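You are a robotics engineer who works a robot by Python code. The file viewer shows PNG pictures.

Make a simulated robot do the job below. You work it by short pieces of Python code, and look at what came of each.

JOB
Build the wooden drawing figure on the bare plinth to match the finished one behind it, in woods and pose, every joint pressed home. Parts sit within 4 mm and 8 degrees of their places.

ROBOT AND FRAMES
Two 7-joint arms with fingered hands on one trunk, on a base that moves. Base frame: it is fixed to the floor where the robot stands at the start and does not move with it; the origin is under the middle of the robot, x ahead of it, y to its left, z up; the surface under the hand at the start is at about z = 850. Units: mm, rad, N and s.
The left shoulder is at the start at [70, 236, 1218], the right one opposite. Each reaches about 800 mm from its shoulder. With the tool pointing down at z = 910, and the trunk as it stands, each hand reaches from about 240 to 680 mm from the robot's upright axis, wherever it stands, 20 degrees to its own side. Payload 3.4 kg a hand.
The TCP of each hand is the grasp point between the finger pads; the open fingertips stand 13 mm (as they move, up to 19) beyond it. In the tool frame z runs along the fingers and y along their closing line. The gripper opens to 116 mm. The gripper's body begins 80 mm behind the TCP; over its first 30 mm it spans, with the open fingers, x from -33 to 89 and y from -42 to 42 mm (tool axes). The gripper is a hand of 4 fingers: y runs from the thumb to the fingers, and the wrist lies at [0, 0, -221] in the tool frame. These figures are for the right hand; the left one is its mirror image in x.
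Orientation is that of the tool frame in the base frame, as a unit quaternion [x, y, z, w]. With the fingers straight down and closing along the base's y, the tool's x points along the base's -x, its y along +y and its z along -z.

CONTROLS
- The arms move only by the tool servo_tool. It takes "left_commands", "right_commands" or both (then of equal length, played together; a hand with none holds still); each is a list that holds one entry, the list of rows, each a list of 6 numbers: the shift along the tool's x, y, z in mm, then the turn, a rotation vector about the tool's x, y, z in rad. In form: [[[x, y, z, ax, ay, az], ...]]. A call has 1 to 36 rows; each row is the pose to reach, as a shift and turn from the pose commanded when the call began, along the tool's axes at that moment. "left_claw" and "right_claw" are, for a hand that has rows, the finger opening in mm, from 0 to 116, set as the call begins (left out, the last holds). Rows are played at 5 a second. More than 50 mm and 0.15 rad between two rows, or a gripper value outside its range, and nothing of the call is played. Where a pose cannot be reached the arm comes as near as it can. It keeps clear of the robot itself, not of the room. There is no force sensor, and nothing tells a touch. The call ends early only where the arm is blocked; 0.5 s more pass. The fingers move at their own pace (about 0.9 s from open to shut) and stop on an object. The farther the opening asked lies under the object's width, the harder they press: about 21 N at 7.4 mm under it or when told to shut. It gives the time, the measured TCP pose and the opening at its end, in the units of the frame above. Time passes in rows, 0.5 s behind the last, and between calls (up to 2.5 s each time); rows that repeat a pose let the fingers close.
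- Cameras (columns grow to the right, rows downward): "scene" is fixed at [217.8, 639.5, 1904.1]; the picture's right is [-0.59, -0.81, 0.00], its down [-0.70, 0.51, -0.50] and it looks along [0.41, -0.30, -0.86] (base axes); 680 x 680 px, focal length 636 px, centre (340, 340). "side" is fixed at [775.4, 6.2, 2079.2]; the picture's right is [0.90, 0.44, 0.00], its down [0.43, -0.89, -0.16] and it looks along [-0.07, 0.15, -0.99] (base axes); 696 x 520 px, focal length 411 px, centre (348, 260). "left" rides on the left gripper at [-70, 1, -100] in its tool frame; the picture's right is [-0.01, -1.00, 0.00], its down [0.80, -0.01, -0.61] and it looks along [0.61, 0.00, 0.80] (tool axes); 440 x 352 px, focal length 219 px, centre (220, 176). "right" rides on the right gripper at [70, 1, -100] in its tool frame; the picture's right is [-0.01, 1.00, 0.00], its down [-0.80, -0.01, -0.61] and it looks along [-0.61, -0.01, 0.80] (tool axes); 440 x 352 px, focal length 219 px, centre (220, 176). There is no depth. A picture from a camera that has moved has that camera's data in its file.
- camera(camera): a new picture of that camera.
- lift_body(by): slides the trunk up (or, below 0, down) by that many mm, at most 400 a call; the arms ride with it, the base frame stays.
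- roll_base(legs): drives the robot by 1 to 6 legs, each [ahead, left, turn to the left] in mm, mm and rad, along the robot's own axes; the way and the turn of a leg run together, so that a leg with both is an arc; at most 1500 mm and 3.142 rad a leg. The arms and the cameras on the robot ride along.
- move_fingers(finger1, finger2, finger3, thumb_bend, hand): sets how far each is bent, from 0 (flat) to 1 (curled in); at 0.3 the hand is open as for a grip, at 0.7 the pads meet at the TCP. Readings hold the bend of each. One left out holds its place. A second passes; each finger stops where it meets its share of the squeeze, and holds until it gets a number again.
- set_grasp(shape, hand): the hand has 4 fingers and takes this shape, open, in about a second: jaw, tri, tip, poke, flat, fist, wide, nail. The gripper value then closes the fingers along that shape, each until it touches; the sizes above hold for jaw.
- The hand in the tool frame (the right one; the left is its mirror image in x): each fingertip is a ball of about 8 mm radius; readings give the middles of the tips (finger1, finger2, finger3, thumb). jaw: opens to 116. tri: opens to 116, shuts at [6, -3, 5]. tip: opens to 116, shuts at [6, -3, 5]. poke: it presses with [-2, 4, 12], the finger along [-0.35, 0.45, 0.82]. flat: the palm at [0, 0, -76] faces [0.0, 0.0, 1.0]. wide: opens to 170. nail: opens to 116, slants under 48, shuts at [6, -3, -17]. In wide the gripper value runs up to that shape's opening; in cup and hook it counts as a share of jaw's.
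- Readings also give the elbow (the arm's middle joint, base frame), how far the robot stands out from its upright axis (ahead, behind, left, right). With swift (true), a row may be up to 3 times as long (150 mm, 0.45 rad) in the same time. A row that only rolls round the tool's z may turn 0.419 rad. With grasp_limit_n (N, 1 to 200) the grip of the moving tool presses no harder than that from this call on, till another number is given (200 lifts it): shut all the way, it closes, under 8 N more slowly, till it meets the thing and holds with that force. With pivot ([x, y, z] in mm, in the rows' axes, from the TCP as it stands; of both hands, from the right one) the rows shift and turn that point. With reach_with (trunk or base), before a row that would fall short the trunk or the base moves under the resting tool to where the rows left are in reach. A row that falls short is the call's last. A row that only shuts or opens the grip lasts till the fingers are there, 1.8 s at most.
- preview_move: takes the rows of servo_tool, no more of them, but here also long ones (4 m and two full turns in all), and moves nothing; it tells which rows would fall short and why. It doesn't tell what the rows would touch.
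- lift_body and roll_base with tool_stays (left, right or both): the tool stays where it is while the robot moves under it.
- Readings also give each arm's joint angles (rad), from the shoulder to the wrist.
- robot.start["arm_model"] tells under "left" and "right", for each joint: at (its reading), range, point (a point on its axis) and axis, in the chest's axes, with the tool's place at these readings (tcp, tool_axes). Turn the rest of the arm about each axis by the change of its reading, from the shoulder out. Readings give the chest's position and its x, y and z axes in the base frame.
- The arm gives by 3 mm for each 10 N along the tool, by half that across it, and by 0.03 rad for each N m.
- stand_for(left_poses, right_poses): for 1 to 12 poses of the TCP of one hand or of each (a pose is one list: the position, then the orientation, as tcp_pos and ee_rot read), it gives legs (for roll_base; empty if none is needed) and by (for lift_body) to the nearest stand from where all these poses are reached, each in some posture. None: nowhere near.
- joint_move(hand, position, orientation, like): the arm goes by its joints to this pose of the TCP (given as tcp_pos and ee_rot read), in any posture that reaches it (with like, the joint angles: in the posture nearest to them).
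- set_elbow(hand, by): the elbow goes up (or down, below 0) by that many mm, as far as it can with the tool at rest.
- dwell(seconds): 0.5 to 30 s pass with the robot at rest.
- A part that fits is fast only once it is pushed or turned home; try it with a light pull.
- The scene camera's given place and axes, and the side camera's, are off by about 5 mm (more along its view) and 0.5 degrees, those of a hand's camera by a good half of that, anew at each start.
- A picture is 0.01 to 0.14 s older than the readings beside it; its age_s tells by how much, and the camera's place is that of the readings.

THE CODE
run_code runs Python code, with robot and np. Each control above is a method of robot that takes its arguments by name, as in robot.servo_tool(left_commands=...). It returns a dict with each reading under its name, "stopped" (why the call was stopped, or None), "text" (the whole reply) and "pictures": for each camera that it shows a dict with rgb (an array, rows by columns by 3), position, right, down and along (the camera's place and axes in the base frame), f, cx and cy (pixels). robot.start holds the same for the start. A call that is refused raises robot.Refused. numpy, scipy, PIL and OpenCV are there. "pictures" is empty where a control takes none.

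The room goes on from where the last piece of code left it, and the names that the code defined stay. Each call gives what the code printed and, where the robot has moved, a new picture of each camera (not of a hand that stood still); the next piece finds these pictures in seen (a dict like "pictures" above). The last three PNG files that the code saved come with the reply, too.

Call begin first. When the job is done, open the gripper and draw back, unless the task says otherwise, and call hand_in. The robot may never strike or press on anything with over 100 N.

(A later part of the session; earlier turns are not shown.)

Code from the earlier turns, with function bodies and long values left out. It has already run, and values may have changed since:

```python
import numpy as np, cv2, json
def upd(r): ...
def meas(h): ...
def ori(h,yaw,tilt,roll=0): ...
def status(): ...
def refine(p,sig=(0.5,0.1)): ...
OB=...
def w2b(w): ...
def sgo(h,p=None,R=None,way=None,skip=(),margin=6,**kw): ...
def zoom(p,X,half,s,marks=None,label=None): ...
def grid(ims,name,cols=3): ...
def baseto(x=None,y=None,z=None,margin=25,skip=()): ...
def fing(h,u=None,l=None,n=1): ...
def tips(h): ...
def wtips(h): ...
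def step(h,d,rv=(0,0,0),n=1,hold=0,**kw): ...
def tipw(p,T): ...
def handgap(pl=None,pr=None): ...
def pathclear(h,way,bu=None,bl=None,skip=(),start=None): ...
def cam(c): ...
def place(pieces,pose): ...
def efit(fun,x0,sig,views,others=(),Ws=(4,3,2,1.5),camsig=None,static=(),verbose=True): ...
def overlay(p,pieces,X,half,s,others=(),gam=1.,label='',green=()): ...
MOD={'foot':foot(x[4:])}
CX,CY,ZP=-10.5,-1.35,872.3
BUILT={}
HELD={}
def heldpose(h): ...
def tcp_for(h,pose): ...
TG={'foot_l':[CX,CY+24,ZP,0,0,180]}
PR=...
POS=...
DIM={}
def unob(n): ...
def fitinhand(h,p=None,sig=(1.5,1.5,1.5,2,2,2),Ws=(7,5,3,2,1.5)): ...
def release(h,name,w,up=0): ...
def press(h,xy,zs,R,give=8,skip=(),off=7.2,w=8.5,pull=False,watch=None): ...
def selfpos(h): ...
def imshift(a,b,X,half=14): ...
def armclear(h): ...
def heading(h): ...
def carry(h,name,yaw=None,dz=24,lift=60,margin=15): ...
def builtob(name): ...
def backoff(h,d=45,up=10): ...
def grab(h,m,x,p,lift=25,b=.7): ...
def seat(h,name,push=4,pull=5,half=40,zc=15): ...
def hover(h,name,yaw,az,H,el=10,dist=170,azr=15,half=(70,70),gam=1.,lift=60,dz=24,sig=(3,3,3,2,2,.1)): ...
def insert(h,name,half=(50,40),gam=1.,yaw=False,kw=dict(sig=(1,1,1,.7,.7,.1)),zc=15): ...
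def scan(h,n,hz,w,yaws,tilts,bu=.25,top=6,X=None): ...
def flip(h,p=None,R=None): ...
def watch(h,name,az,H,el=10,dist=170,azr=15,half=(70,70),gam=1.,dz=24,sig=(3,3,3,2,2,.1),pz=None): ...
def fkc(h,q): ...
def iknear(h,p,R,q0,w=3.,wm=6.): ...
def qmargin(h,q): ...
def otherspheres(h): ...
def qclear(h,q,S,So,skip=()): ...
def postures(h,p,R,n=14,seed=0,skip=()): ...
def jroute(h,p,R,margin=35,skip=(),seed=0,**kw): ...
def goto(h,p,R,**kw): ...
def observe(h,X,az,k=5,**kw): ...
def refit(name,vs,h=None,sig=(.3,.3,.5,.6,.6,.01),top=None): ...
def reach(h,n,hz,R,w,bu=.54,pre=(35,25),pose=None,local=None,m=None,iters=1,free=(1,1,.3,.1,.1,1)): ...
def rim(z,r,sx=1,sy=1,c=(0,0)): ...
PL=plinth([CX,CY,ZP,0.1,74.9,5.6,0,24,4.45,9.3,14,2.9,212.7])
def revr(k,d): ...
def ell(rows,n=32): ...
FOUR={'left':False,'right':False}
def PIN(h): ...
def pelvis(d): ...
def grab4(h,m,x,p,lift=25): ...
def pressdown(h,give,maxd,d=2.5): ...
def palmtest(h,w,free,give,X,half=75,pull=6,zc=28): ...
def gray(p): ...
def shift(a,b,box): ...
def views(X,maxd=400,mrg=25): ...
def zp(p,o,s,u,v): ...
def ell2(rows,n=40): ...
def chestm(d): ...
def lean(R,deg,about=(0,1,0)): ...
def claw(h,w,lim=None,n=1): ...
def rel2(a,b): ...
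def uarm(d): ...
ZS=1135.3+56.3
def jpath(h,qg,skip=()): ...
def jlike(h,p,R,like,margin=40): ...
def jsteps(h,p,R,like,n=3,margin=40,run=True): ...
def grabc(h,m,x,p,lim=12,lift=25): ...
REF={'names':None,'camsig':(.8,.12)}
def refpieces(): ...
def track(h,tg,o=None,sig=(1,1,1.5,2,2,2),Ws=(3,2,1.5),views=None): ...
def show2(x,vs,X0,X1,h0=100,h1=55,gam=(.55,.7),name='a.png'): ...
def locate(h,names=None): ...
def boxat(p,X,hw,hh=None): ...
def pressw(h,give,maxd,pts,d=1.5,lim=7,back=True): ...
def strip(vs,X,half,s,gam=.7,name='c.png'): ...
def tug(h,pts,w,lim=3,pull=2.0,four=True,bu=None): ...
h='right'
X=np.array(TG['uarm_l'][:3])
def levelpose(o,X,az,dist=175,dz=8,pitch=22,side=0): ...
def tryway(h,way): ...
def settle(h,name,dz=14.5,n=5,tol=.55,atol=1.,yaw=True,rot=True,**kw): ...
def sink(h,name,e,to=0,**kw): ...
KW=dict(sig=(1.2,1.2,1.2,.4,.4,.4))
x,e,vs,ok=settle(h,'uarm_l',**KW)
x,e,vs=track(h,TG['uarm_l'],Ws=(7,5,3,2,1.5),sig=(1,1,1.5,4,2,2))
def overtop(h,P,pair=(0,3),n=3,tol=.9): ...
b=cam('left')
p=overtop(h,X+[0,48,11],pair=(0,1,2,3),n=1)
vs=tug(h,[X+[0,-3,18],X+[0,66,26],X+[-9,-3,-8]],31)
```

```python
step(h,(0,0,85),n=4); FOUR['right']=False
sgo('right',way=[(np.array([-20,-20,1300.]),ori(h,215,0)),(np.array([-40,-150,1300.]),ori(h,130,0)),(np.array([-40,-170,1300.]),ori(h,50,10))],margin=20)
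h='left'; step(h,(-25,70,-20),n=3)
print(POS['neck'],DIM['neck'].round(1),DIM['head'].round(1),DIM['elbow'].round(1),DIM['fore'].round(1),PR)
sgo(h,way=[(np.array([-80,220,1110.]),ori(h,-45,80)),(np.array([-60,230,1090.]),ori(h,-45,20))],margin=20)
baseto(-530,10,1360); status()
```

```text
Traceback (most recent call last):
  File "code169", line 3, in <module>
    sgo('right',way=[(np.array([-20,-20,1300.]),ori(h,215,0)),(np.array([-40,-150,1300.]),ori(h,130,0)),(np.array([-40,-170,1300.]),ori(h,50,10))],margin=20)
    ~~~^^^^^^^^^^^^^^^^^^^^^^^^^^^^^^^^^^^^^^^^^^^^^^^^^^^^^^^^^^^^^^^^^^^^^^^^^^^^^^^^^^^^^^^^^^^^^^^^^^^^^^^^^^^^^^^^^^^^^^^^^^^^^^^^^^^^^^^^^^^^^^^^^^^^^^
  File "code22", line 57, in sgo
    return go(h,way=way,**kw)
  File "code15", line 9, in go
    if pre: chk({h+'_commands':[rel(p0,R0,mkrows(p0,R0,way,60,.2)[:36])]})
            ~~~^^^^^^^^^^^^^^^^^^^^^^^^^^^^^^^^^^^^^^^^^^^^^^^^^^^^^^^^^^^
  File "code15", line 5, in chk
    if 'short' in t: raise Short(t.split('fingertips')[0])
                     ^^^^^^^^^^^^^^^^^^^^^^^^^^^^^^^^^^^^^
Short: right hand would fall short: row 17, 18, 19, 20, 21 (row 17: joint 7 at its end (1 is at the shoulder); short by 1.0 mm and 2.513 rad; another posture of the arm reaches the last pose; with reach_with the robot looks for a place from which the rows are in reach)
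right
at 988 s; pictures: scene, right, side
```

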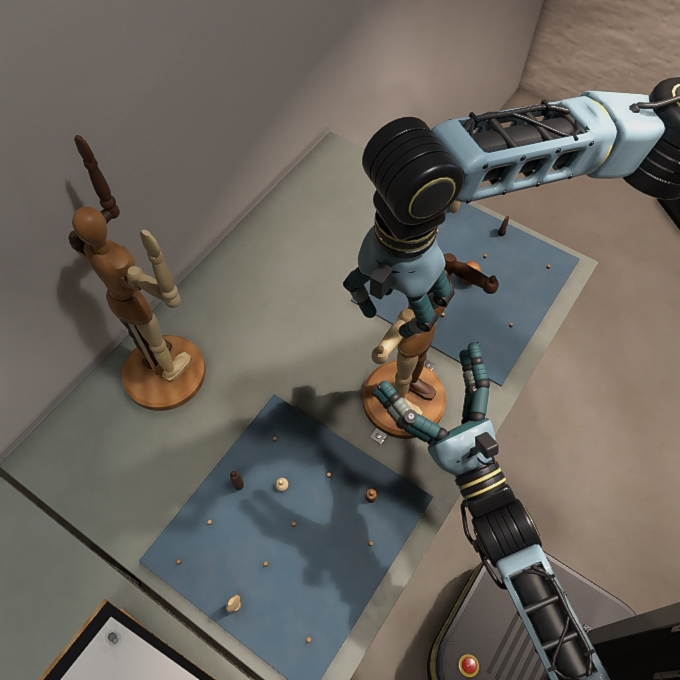

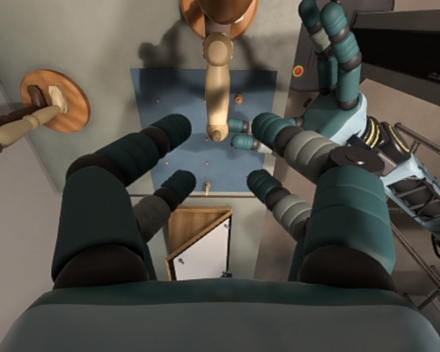

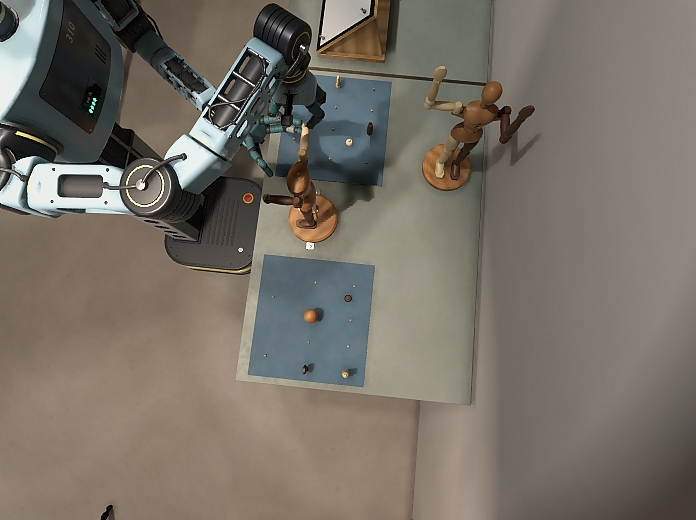

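```python
sgo('right',way=[(np.array([-20,-20,1300.]),ori('right',215,0)),(np.array([-40,-130,1300.]),ori('right',150,0))],margin=20)
sgo('right',way=[(np.array([-40,-170,1300.]),ori('right',50,15))],margin=20)
h='left'; step(h,(-15,70,-20),n=3)
print(POS['neck'],DIM['neck'].round(1),DIM['head'].round(1),DIM['elbow'].round(1),DIM['fore'].round(1),{k:PR[k] for k in('neck','head','elbow','fore')})
sgo(h,way=[(np.array([-70,220,1110.]),ori(h,-45,80)),(np.array([-60,260,1090.]),ori(h,-45,20))],margin=20)
baseto(-530,10,1370); status()
```

```text
[-60.01 184.72] [ 8.9  8.7  8.2 20.4  3.8 10.5] [ 7.2 13.9 18.5 20.3 18.5 13.   4.9 55.1  3.8  9.8] [ 5.7  9.3 10.8 10.2  7.5 16.6  3.1 10.9] [ 7.3  9.1  9.8  8.5  6.8 58.3  3.6 10.7] {'neck': [(0, 9), (10, 8.7), (20, 7.5)], 'head': [(0, 7.5), (8, 13), (20, 18), (32, 19.7), (42, 17.5), (50, 11), (54, 3)], 'elbow': [(0, 7), (3.5, 9.7), (8, 10.7), (12.5, 9.7), (16, 7)], 'fore': [(0, 7), (10, 9), (22, 9.7), (45, 8.3), (62, 6.5)]}
Traceback (most recent call last):
  File "code170", line 7, in <module>
    baseto(-530,10,1370); status()
    ~~~~~~^^^^^^^^^^^^^^
  File "code27", line 24, in baseto
    if c[0]<margin: raise Short('base move: %s %s'%(h,c))
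                    ^^^^^^^^^^^^^^^^^^^^^^^^^^^^^^^^^^^^^
Short: base move: left (7.7, 'B_uarm_l')
at 1004 s; pictures: scene, right, left, side
```

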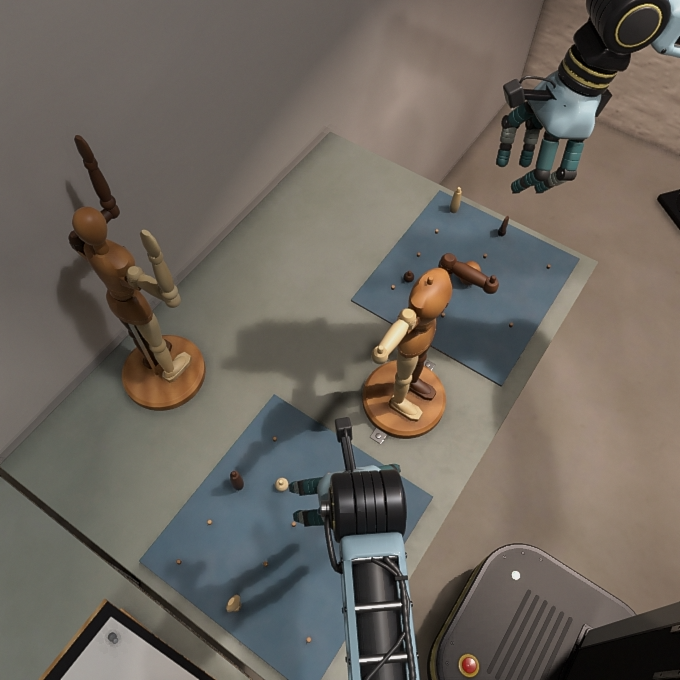

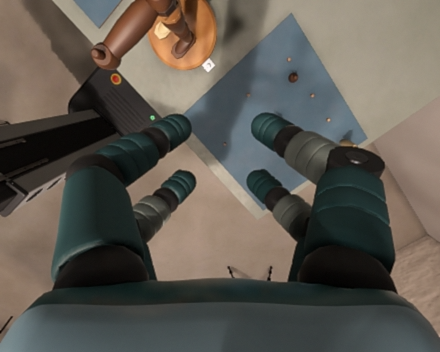

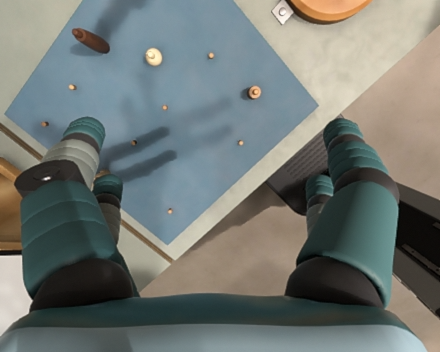

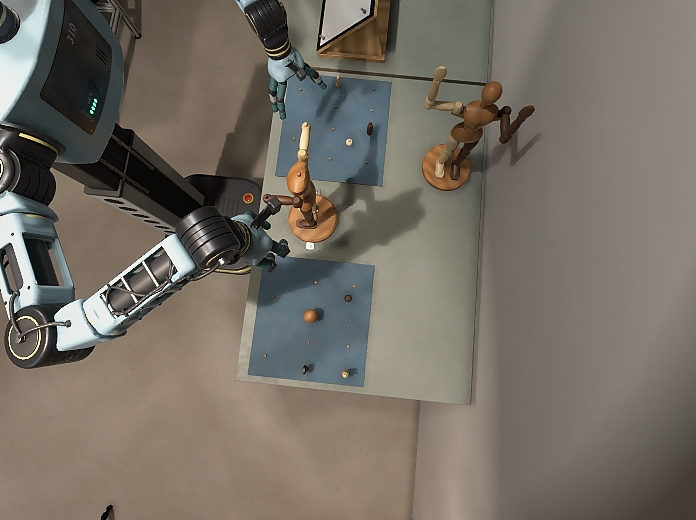

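```python
RN=ori(h,-45,20)
x,p=reach(h,'neck',12.0,RN,34,bu=.5,pre=(10,45),iters=2)
print(tipw(p,tips(h)).round(1))
```

```text
fit [-59.54 184.84 855.85  -0.04  -0.04   0.02] sd [0.12 0.14 0.29 0.1  0.1  0.99] n/med [(81, 0.36)]
n 8 extra [-1.1 -1.3  0.6  0.1 -0.  -0.2] part [-59.54 185.08 856.06  -0.1   -0.07   0.07] to go [-1.55  1.51  0.13]
n 0 extra [0. 0. 0. 0. 0. 0.] part [-60.32 186.59 856.02  -0.09  -0.07   0.09] to go [0.99 2.21 0.05]
n 9 extra [ 0.  -0.2  0.   0.   0.  -0. ] part [-59.51 184.42 856.1   -0.1   -0.07   0.12] to go [ 0.44 -1.29 -1.48]
[(5.8, 'table'), (8.3, 'neck'), (14.0, 'neck_peg')]
[[ -7.7 186.8 882.3]
 [-40.8 204.2 869.5]
 [-78.3 167.1 869.4]
 [-61.7 134.4 883.8]]
at 1011 s; pictures: scene, left, side, a.png
```

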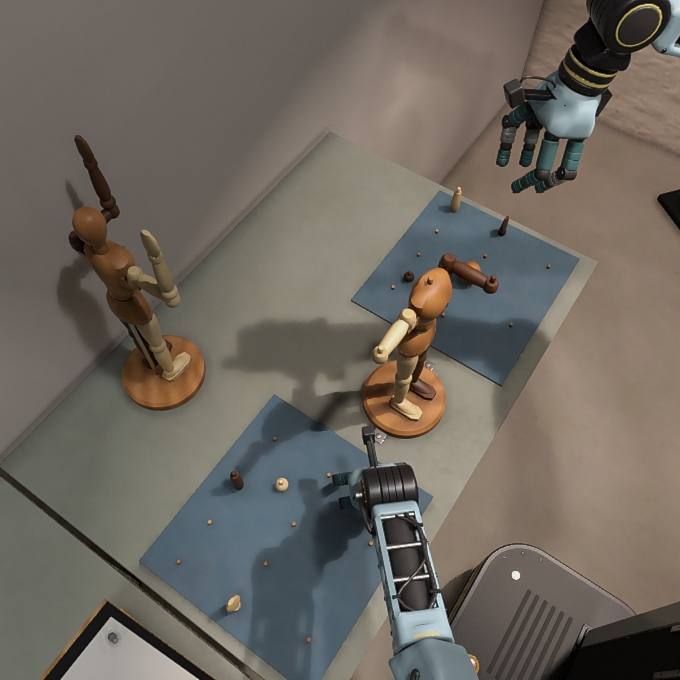

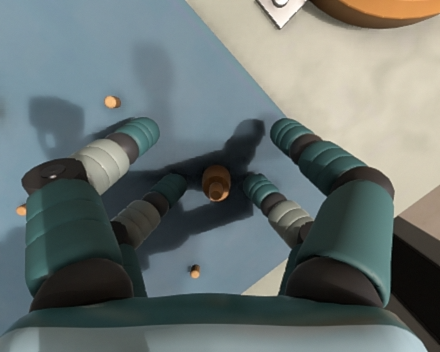

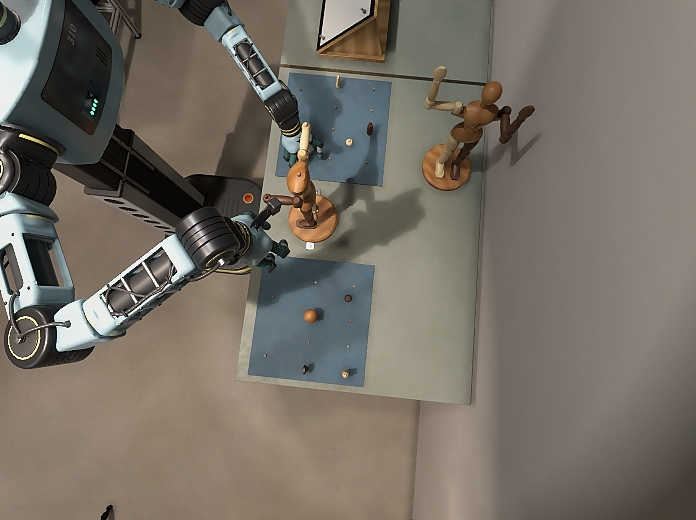

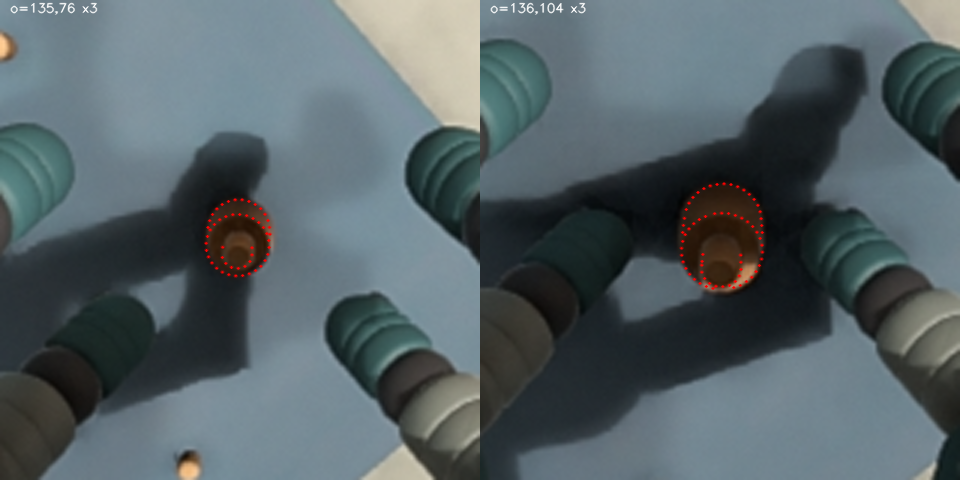

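```python
step(h,(0,-.4,-1.2),hold=1)
p=cam(h); refine(p); x=efit(lambda x:place(MOD['neck'],x),x,[1,1,.3,.1,.1,.1],[p],Ws=(3,2,1.5))
grab(h,'neck',x,p,lift=25)
p=fitinhand(h,sig=(1.5,1.5,1,2,2,.1)); print(heldpose(h))
grid([overlay(p,place(MOD['neck'],heldpose(h)),heldpose(h)[:3]+[0,0,12],50,7,gam=.7)],'a.png')
```

```text
fit [-59.71 184.13 856.34  -0.15  -0.09   0.12] sd [0.13 0.11 0.28 0.1  0.1  0.1 ] n/med [(106, 0.59)]
closed [ 19.5  15.2   6.7  18.8 -14.    6.7] [0.5, 0.64, 0.65, 0.5]
lifted [ 18.8  15.5   8.3  18.8 -14.    6.7]
fit [-58.24 184.15 880.72  -4.55   0.64   0.16] sd [0.16 0.17 0.66 0.39 0.39 0.1 ] n/med [(83, 0.16)]
in-hand change [ 2.07  1.74 -0.14 -4.25  0.08  0.  ]
[-58.24 184.15 880.72  -4.55   0.64   0.16]
at 1015 s; pictures: scene, left, side, a.png
```

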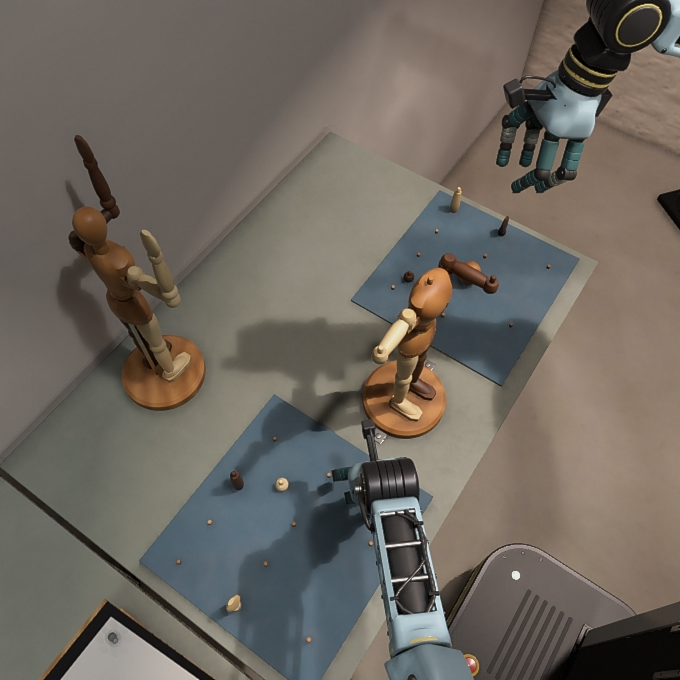

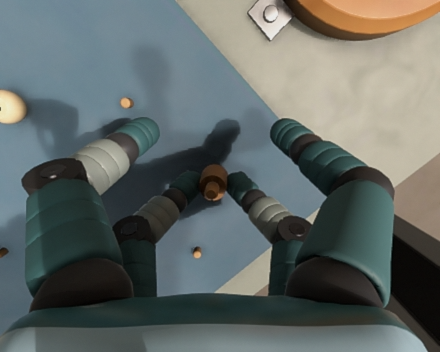

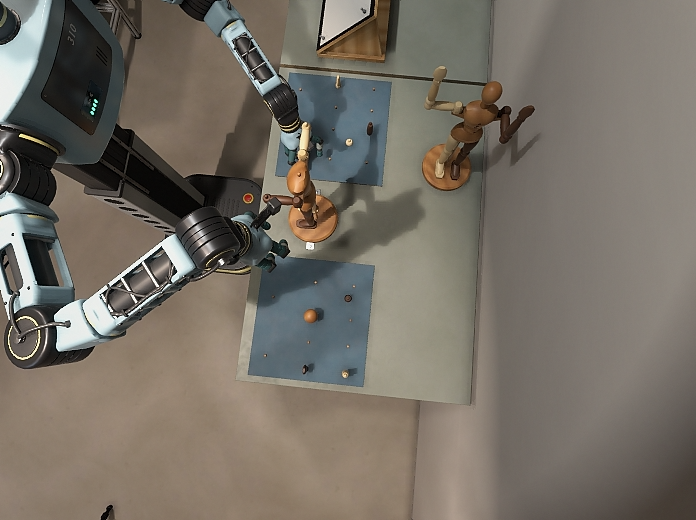

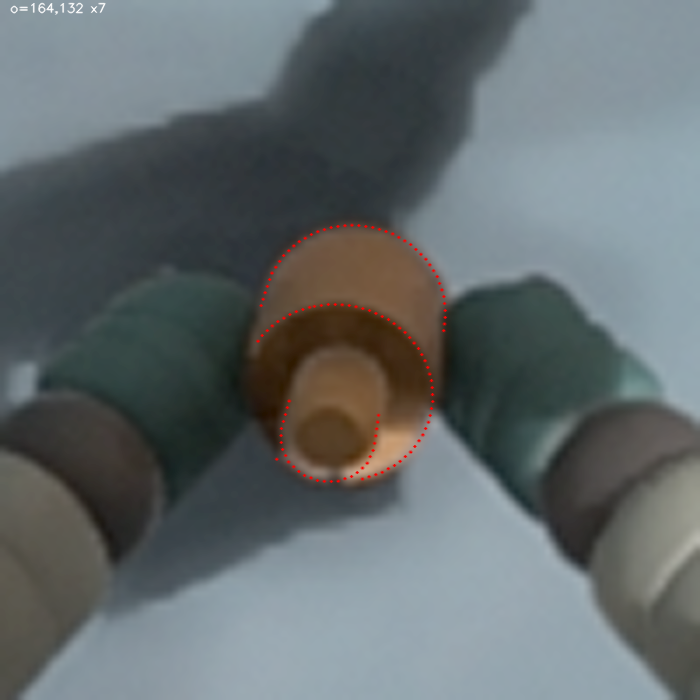

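```python
unob('neck'); TG['neck']=[CX-.1,CY,1221.0,0,0,0]
sgo(h,way=[(np.array([-70,250,980.]),RN),(np.array([-70,270,1150.]),RN),(np.array([-70,240,1295.]),RN)],margin=20)
baseto(-535,-10,1420)
TG['neck'][5]=heldpose(h)[5]
pT,RTt=tcp_for(h,np.add(TG['neck'],[0,0,24,0,0,0])); print(pT,meas(h)[0],RTt[:,2])
way=[(pT+[-10,10,35],RTt),(pT,RTt)]
print(pathclear(h,way)); sgo(h,way=way,step=25,hold=1)
X=np.array(TG['neck'][:3]); upd(robot.set_grasp(shape='jaw',hand='right'))
observe('right',X+[0,0,10],50,el=10,dist=165,azr=15,pts=[X+[0,0,z] for z in(-30,0,20,50)])
status()
```

```text
[  -2.88  -12.27 1267.48] [ -75.88  131.27 1298.7 ] [ 0.24 -0.17 -0.95]
[(22.5, 'B_chest_peg'), (27.2, 'B_chest_b'), (28.2, 'B_chest_c')]
  via [array([ -68., -189., 1270.]), array([ -62., -105., 1210.])]
view [ 59.  12. 166.  -0.  18.]
base [-534.71   -8.96] -0.1 chest z 1423.2
left [  -2.47  -11.76 1268.4 ] q [1.335, 0.271, -1.094, 1.538, 1.154, -1.698, 1.897] elbow [-198.  275. 1369.] w 59.0
right [ -39.17  -46.51 1207.6 ] q [0.115, 0.625, -0.546, 1.85, 2.416, -0.44, -0.223] elbow [-414. -392. 1196.] w 115.4
at 1030 s; pictures: scene, right, left, side
```

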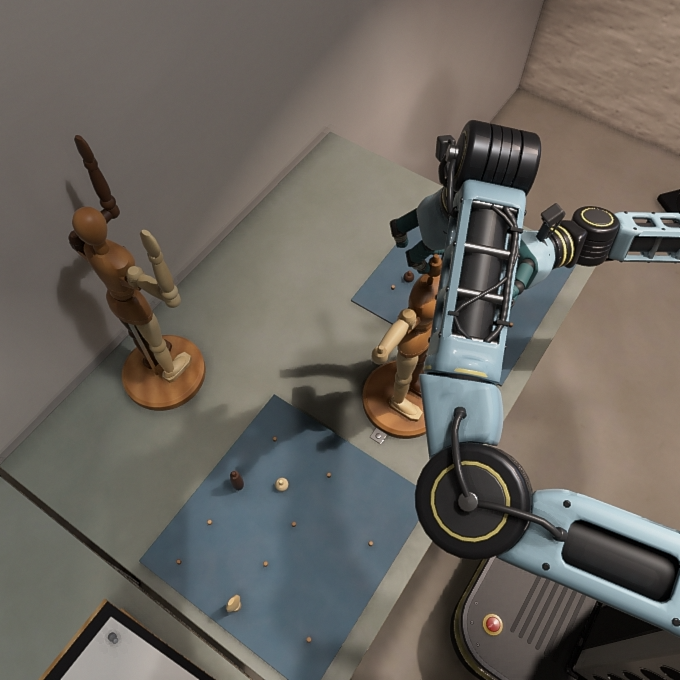

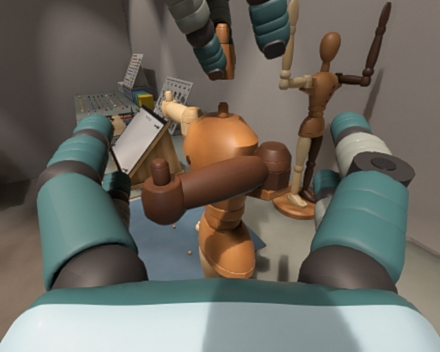

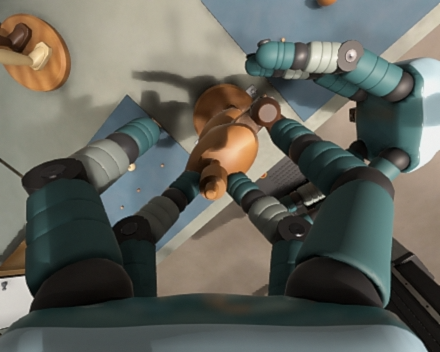

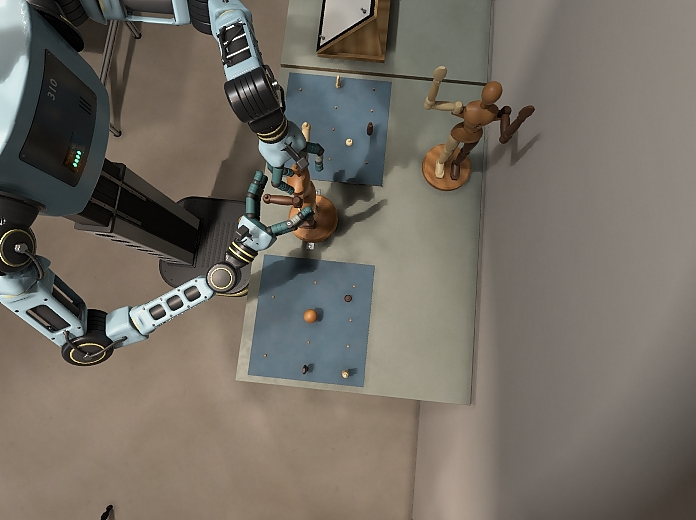

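```python
print(armclear('right'),handgap())
cur=heldpose(h)
for dy in(-45,-60,-75):
    pT,RTt=tcp_for(h,np.r_[TG['neck'][:2],1221+24,0,0,cur[5]+dy]); pL,_=tcp_for(h,np.r_[TG['neck'][:2],1221-6,0,0,cur[5]+dy])
    print(dy,pathclear(h,[(pT,RTt),(pL,RTt)],skip=('B_chest_peg',)))
TG['neck'][5]=cur[5]-62
pT,RTt=tcp_for(h,np.add(TG['neck'],[0,0,24,0,0,0])); sgo(h,pT,RTt,step=15,hold=1)
REF['names']=['chest','pelvis','uarm_d','uarm_l']
x,e,vs=track(h,TG['neck'],Ws=(6,4,3,2,1.5),sig=(1.5,1.5,1.5,1.5,1.5,.1)); print(e,[v['extra'].round(1) for v in vs],REF['off'])
show2(x,vs,X+[0,0,15],X+[0,0,15],70,55,gam=(.7,.8))
```

```text
[(15.4, 'B_brk'), (17.4, 'B_uarm_d'), (23.5, 'B_uarm_d_peg')] 42.56000839393562
-45 [(0.2, 'B_chest_a'), (0.9, 'B_chest_c'), (2.8, 'B_chest_b')]
-60 [(-1.3, 'B_chest_a'), (0.9, 'B_chest_c'), (4.6, 'B_chest_b')]
-75 [(-2.5, 'B_chest_a'), (0.9, 'B_chest_c'), (4.4, 'B_chest_b')]
[-0.67 -0.02 24.35  1.03 -1.04  0.15] [array([-1.9, -2.3,  0.6, -0. , -0. ,  0.1]), array([-0.2,  1.2, -0.1,  0.1,  0.1,  0.1])] [ 1.42 -2.34 -1.26]
at 1033 s; pictures: scene, left, side, a.png
```

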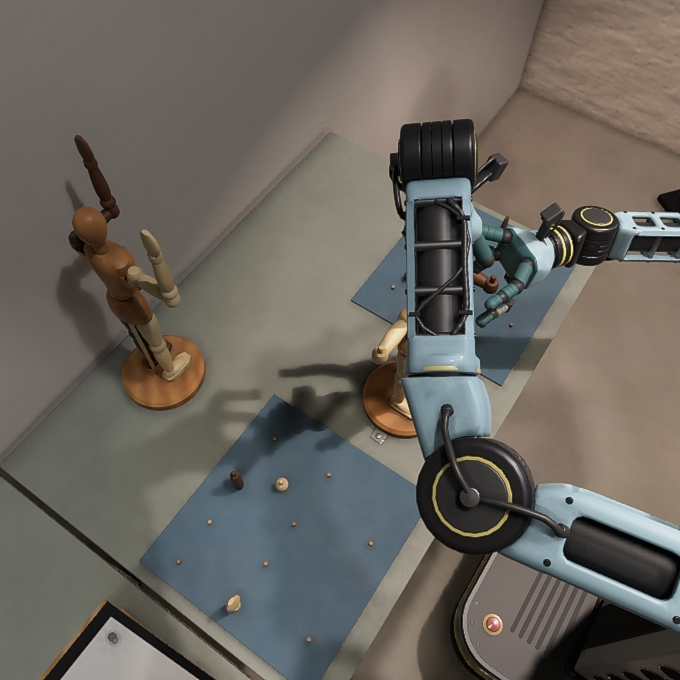

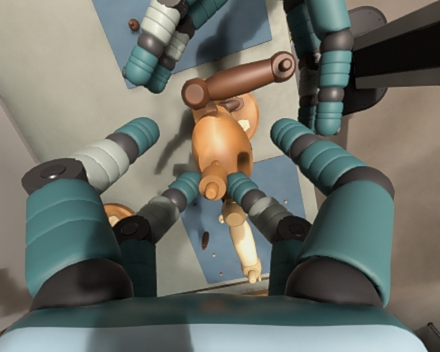

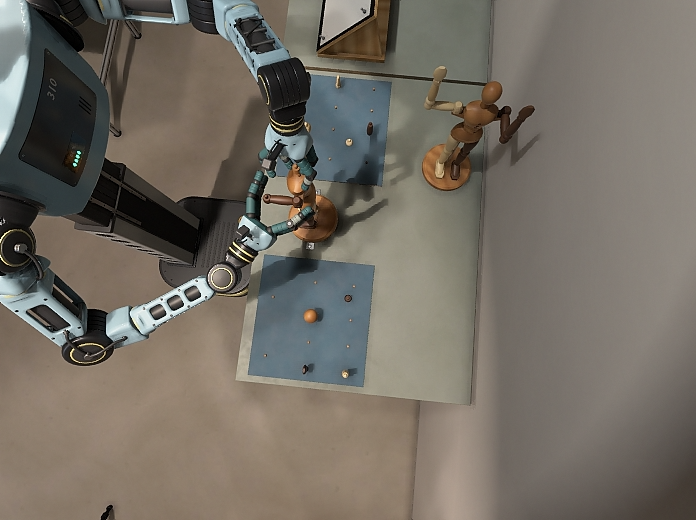

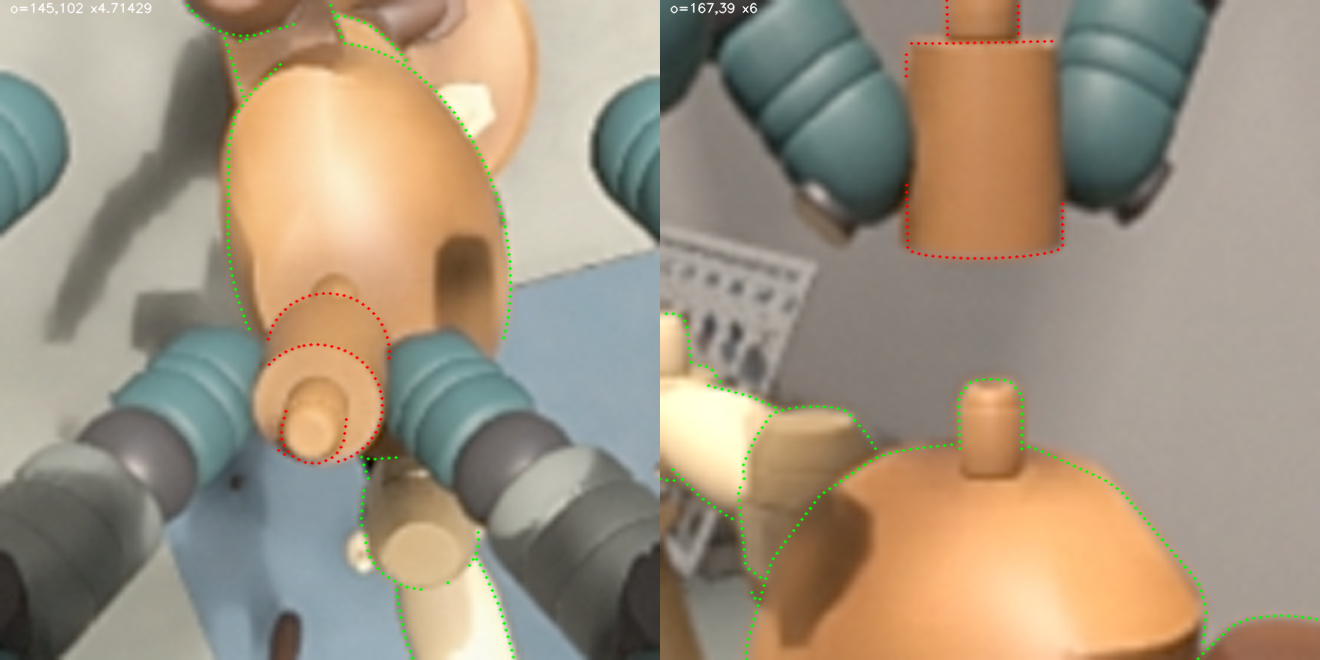

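```python
KW=dict(sig=(1,1,1,.6,.6,.1))
x,e,vs,ok=settle(h,'neck',dz=13,yaw=False,atol=1.3,**KW)
if ok: x,e,vs=sink(h,'neck',e,to=-1,**KW)
show2(x,vs,X+[0,0,10],X+[0,0,10],70,45,gam=(.8,.9))
```

```text
align [-0.64  0.06 24.35  1.19 -1.09  0.14] [ 1.42 -2.34 -1.22]
align [-0.24  0.28 12.73 -0.07 -0.14  0.1 ] [-0.23 -1.56  0.15]
cmd 10.7 [ 0.23 -0.23 10.76 -0.02 -0.39  0.1 ]
cmd 8.7 [-0.36  0.1   9.23  0.11 -0.23  0.1 ]
cmd 6.7 [ 0.48 -0.29  6.33  0.   -0.52  0.1 ]
cmd 4.7 [ 0.04 -0.45  5.01 -1.11 -0.42  0.1 ]
cmd 2.7 [ 0.54 -0.53  3.46 -1.98 -0.06  0.1 ]
cmd 0.7 [ 0.26 -0.24  0.93 -1.87  0.03  0.1 ]
cmd -1.0 [-0.06 -0.34 -0.43 -2.16  0.16  0.1 ]
at 1038 s; pictures: scene, left, side, a.png
```

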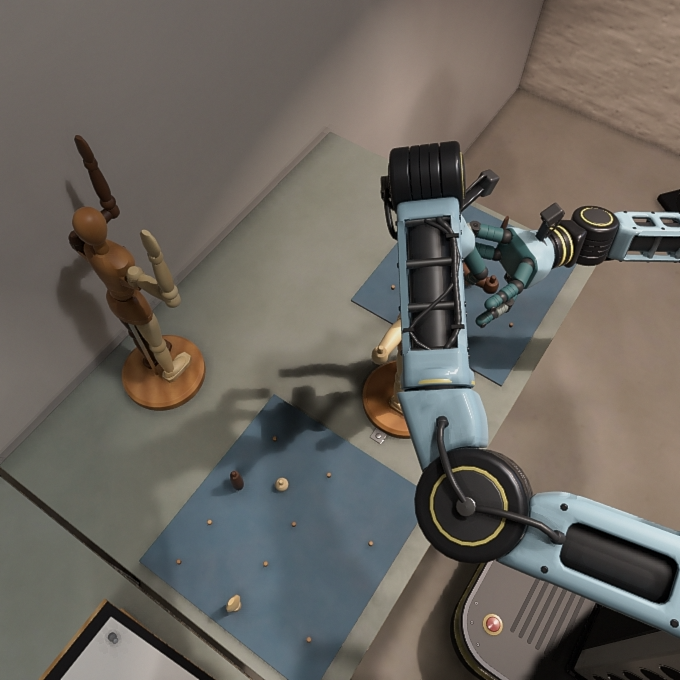

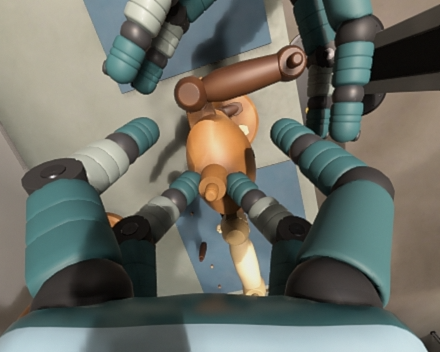

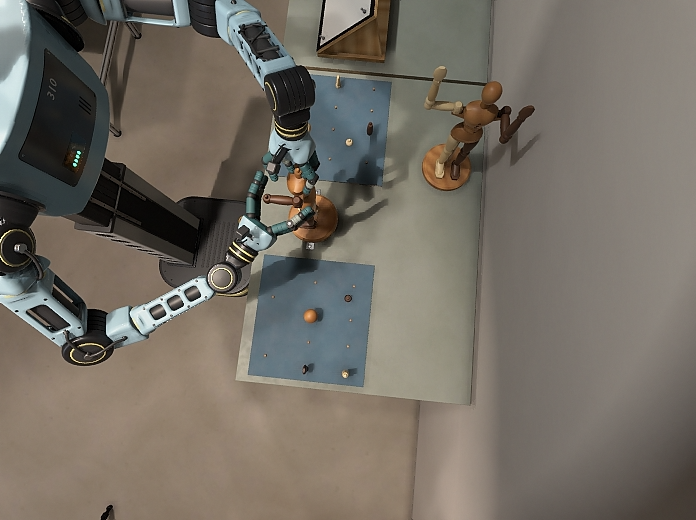

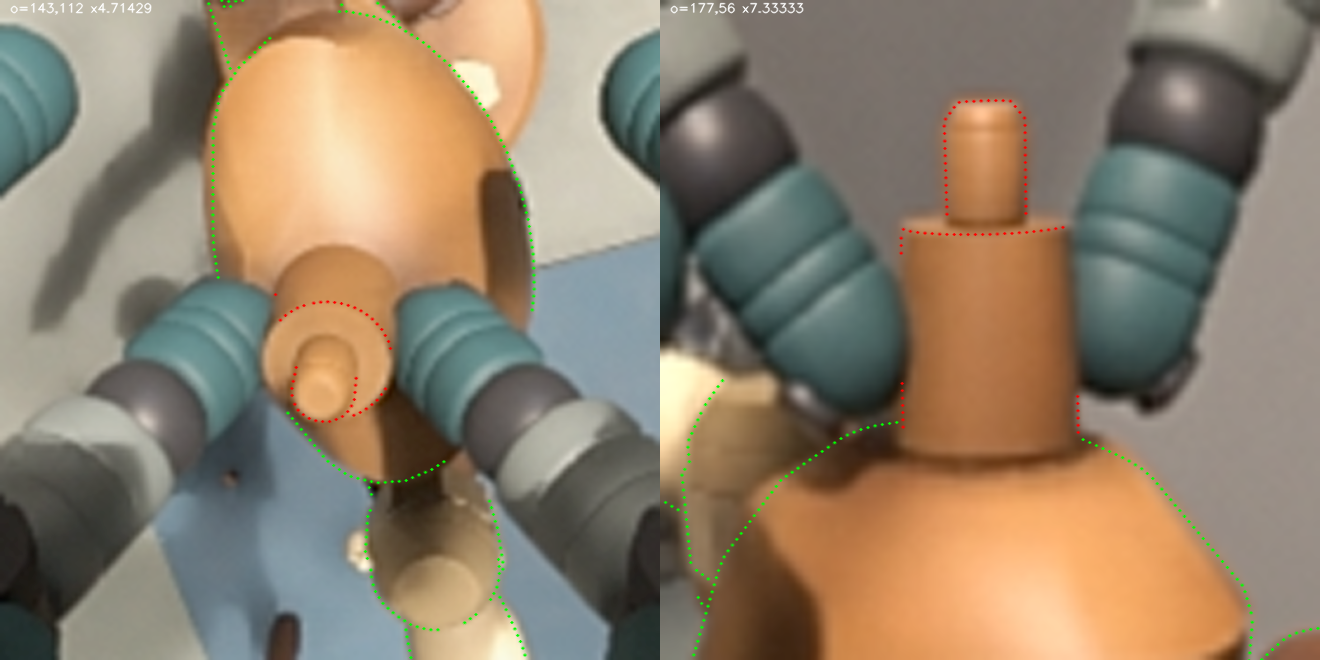

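```python
def pushtug(h,pts,push,pull=1.6,hw=9):
    "push in the grip, go back to no load, then pull a little; pts: part, then base"
    o='left' if h=='right' else 'right'; a=cam(o); bx=[boxat(a,P,hw) for P in pts]; z0=meas(h)[0][2]; c=0
    while c<push:
        step(h,(0,0,-1.5)); c+=1.5
    upd(robot.dwell(seconds=.5)); b=cam(o); g=c-(z0-meas(h)[0][2]); print('push %.1f give %.1f'%(c,g),*[shift(a,b,B_) for B_ in bx],tips(h)[1:3].ravel())
    step(h,(0,0,g*.85),n=2,hold=1); m=cam(o); z1=meas(h)[0][2]; print('eased %.1f'%(z1-z0),*[shift(a,m,B_) for B_ in bx])
    step(h,(0,0,pull+g*.15),hold=2); d=cam(o); print('pull %.1f'%(meas(h)[0][2]-z1),*[shift(m,d,B_) for B_ in bx])
    step(h,(0,0,-pull),hold=1)
    for q in(b,d): q.update({k:a[k] for k in('position','right','down','along')})
    return a,b,d
vs=pushtug(h,[X+[0,0,25],X+[-20,-20,-18]],4.5)
strip(vs,X+[0,0,10],45,5.5,gam=1)
```

```text
push 4.5 give 1.6 (0.61, 1.91, 0.968) (-0.99, -0.03, 0.998) [ 18.8  15.5   8.3  19.4 -13.1   7.6]
eased -2.6 (1.21, 2.17, 0.98) (0.11, 0.02, 0.998)
pull 0.5 (-0.83, -0.04, 0.992) (-0.89, -0.08, 0.998)
at 1042 s; pictures: scene, side, c.png
```

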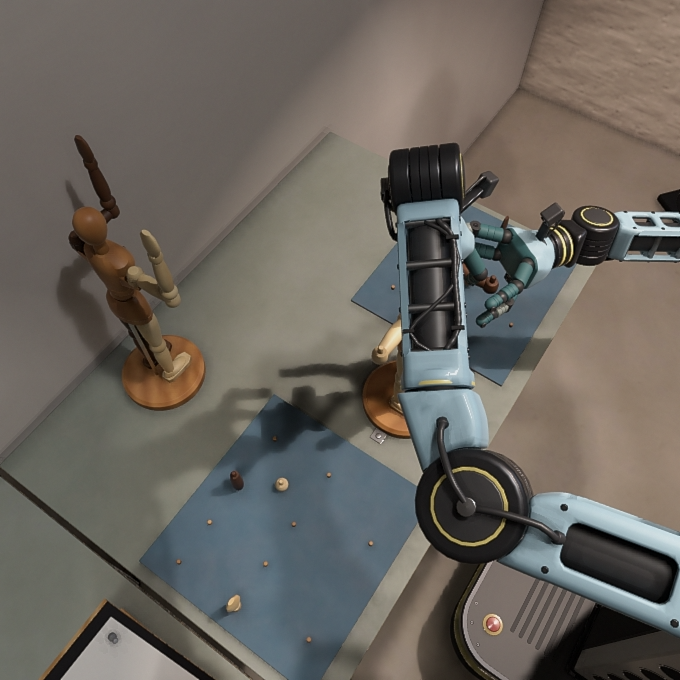

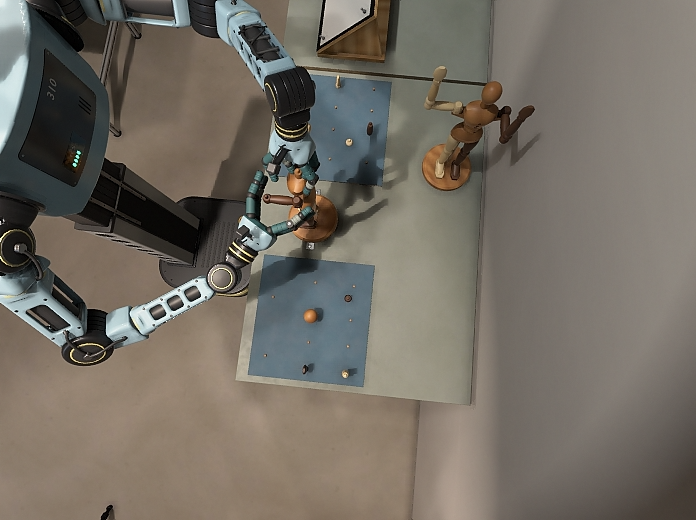

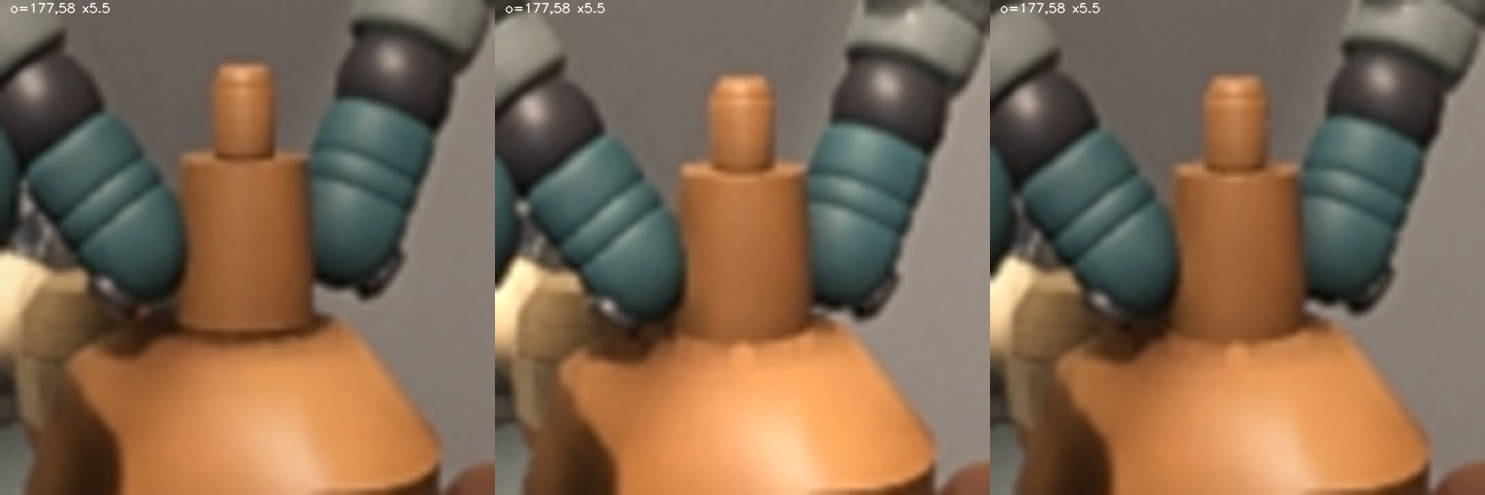

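```python
def pullseq(h,pts,steps,hw=9,back=None):
    o='left' if h=='right' else 'right'; a=cam(o); bx=[boxat(a,P,hw) for P in pts]; c=0
    for s in steps:
        step(h,(0,0,s),hold=1); c+=s; d=cam(o); print('%.1f'%c,*[shift(a,d,B_) for B_ in bx])
    d.update({k:a[k] for k in('position','right','down','along')}); return a,d
T=wtips(h)
vs=pullseq(h,[X+[0,0,25],X+[-20,-20,-18],T[1]+[0,0,8],T[2]+[0,0,8]],[1.4,1,.9])
strip(vs,X+[0,0,10],45,5.5,gam=1)
```

```text
1.4 (-0.04, -0.14, 0.994) (-1.15, -0.22, 0.998) (-0.09, -0.51, 0.973) (-0.2, -0.5, 0.961)
2.4 (-0.04, -0.19, 0.991) (0.18, 0.01, 0.999) (0.21, -1.02, 0.994) (0.1, -0.85, 0.988)
3.3 (-0.06, -0.09, 0.995) (-0.04, -0.11, 0.999) (0.2, -1.51, 0.962) (-0.19, -1.35, 0.968)
at 1044 s; pictures: scene, side, c.png
```

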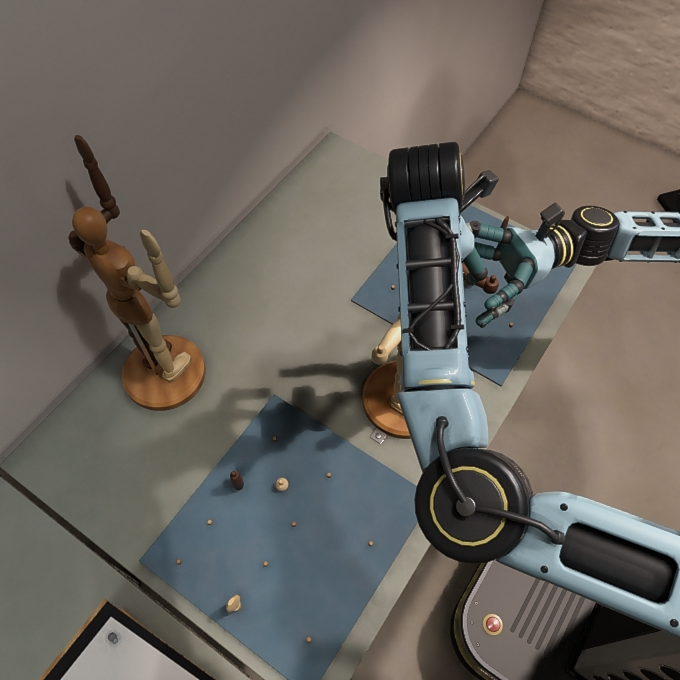

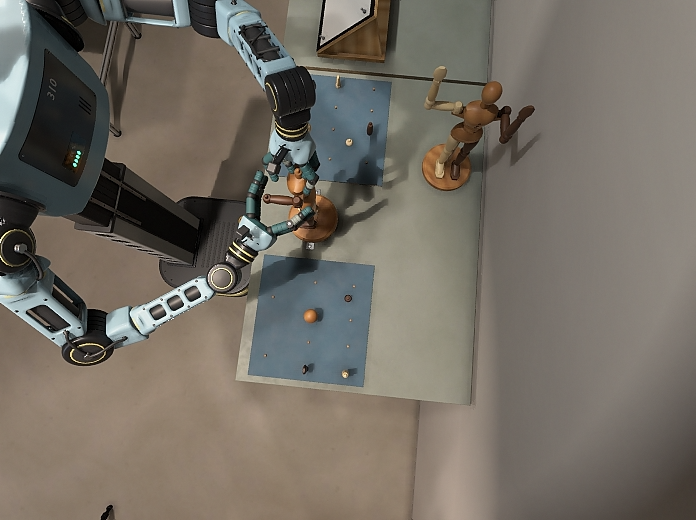

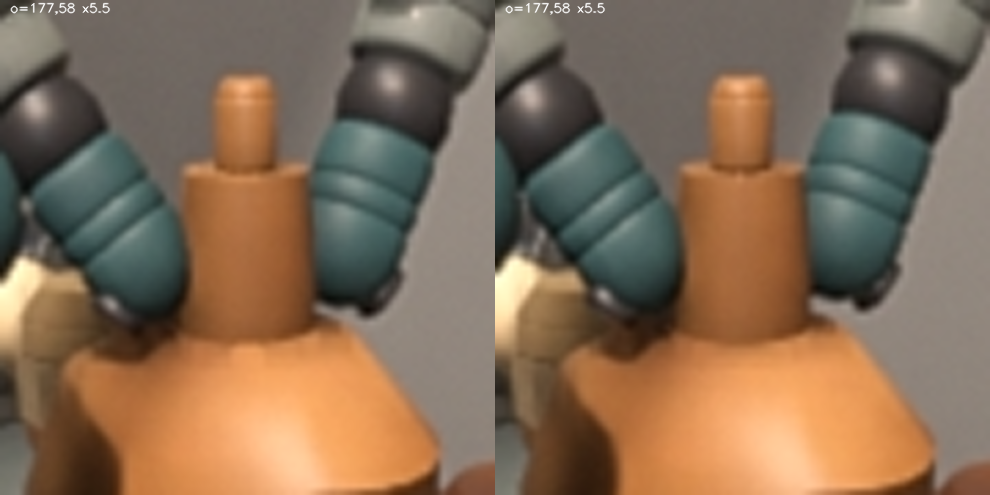

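```python
step(h,(0,0,-1.6),hold=1); fing(h,l=w2b(34)); HELD.pop(h)
BUILT['neck']=('neck',np.array([CX-.1,CY,1219.7,0,0,0.])); step(h,(0,0,40),n=3,hold=1)
def refit2(name,vs,sig=(.5,.5,1,.5,.5,.01)):
    for p in vs: p['extra']=np.zeros(6)
    m,pose=BUILT[name]; st,rest=refpieces()
    efit(lambda x:[],[0],[1],vs,others=rest,static=st,camsig=REF['camsig'],Ws=(6,4,2.5,1.5),verbose=False)
    oth=PL+[P for k in BUILT if k!=name for P in place(MOD[BUILT[k][0]],BUILT[k][1])]
    x=efit(lambda x:place(MOD[m],x),pose,sig,vs,others=oth,Ws=(3,2,1.5),verbose=False); print('refit',name,x); return x
vs=[cam('left'),cam('right')]; x=refit2('neck',vs)
BUILT['neck']=('neck',np.r_[CX-.1,CY,x[2],0,0,0]); ZN=x[2]+DIM['neck'][3]; print(ZN)
OB.pop('B_chest_peg'); OB['B_neck']=((CX,CY,1222),(CX,CY,1233),9); OB['B_neck_peg']=((CX,CY,1240),(CX,CY,1247),4)
grid([overlay(p,place(MOD['neck'],x),X+[0,0,10],60,5,green=refpieces()[0]) for p in vs],'a.png')
```

```text
refit neck [ -10.64   -1.93 1219.44   -0.27   -0.23    0.  ]
1239.8609503083048
at 1047 s; pictures: scene, left, side, a.png
```

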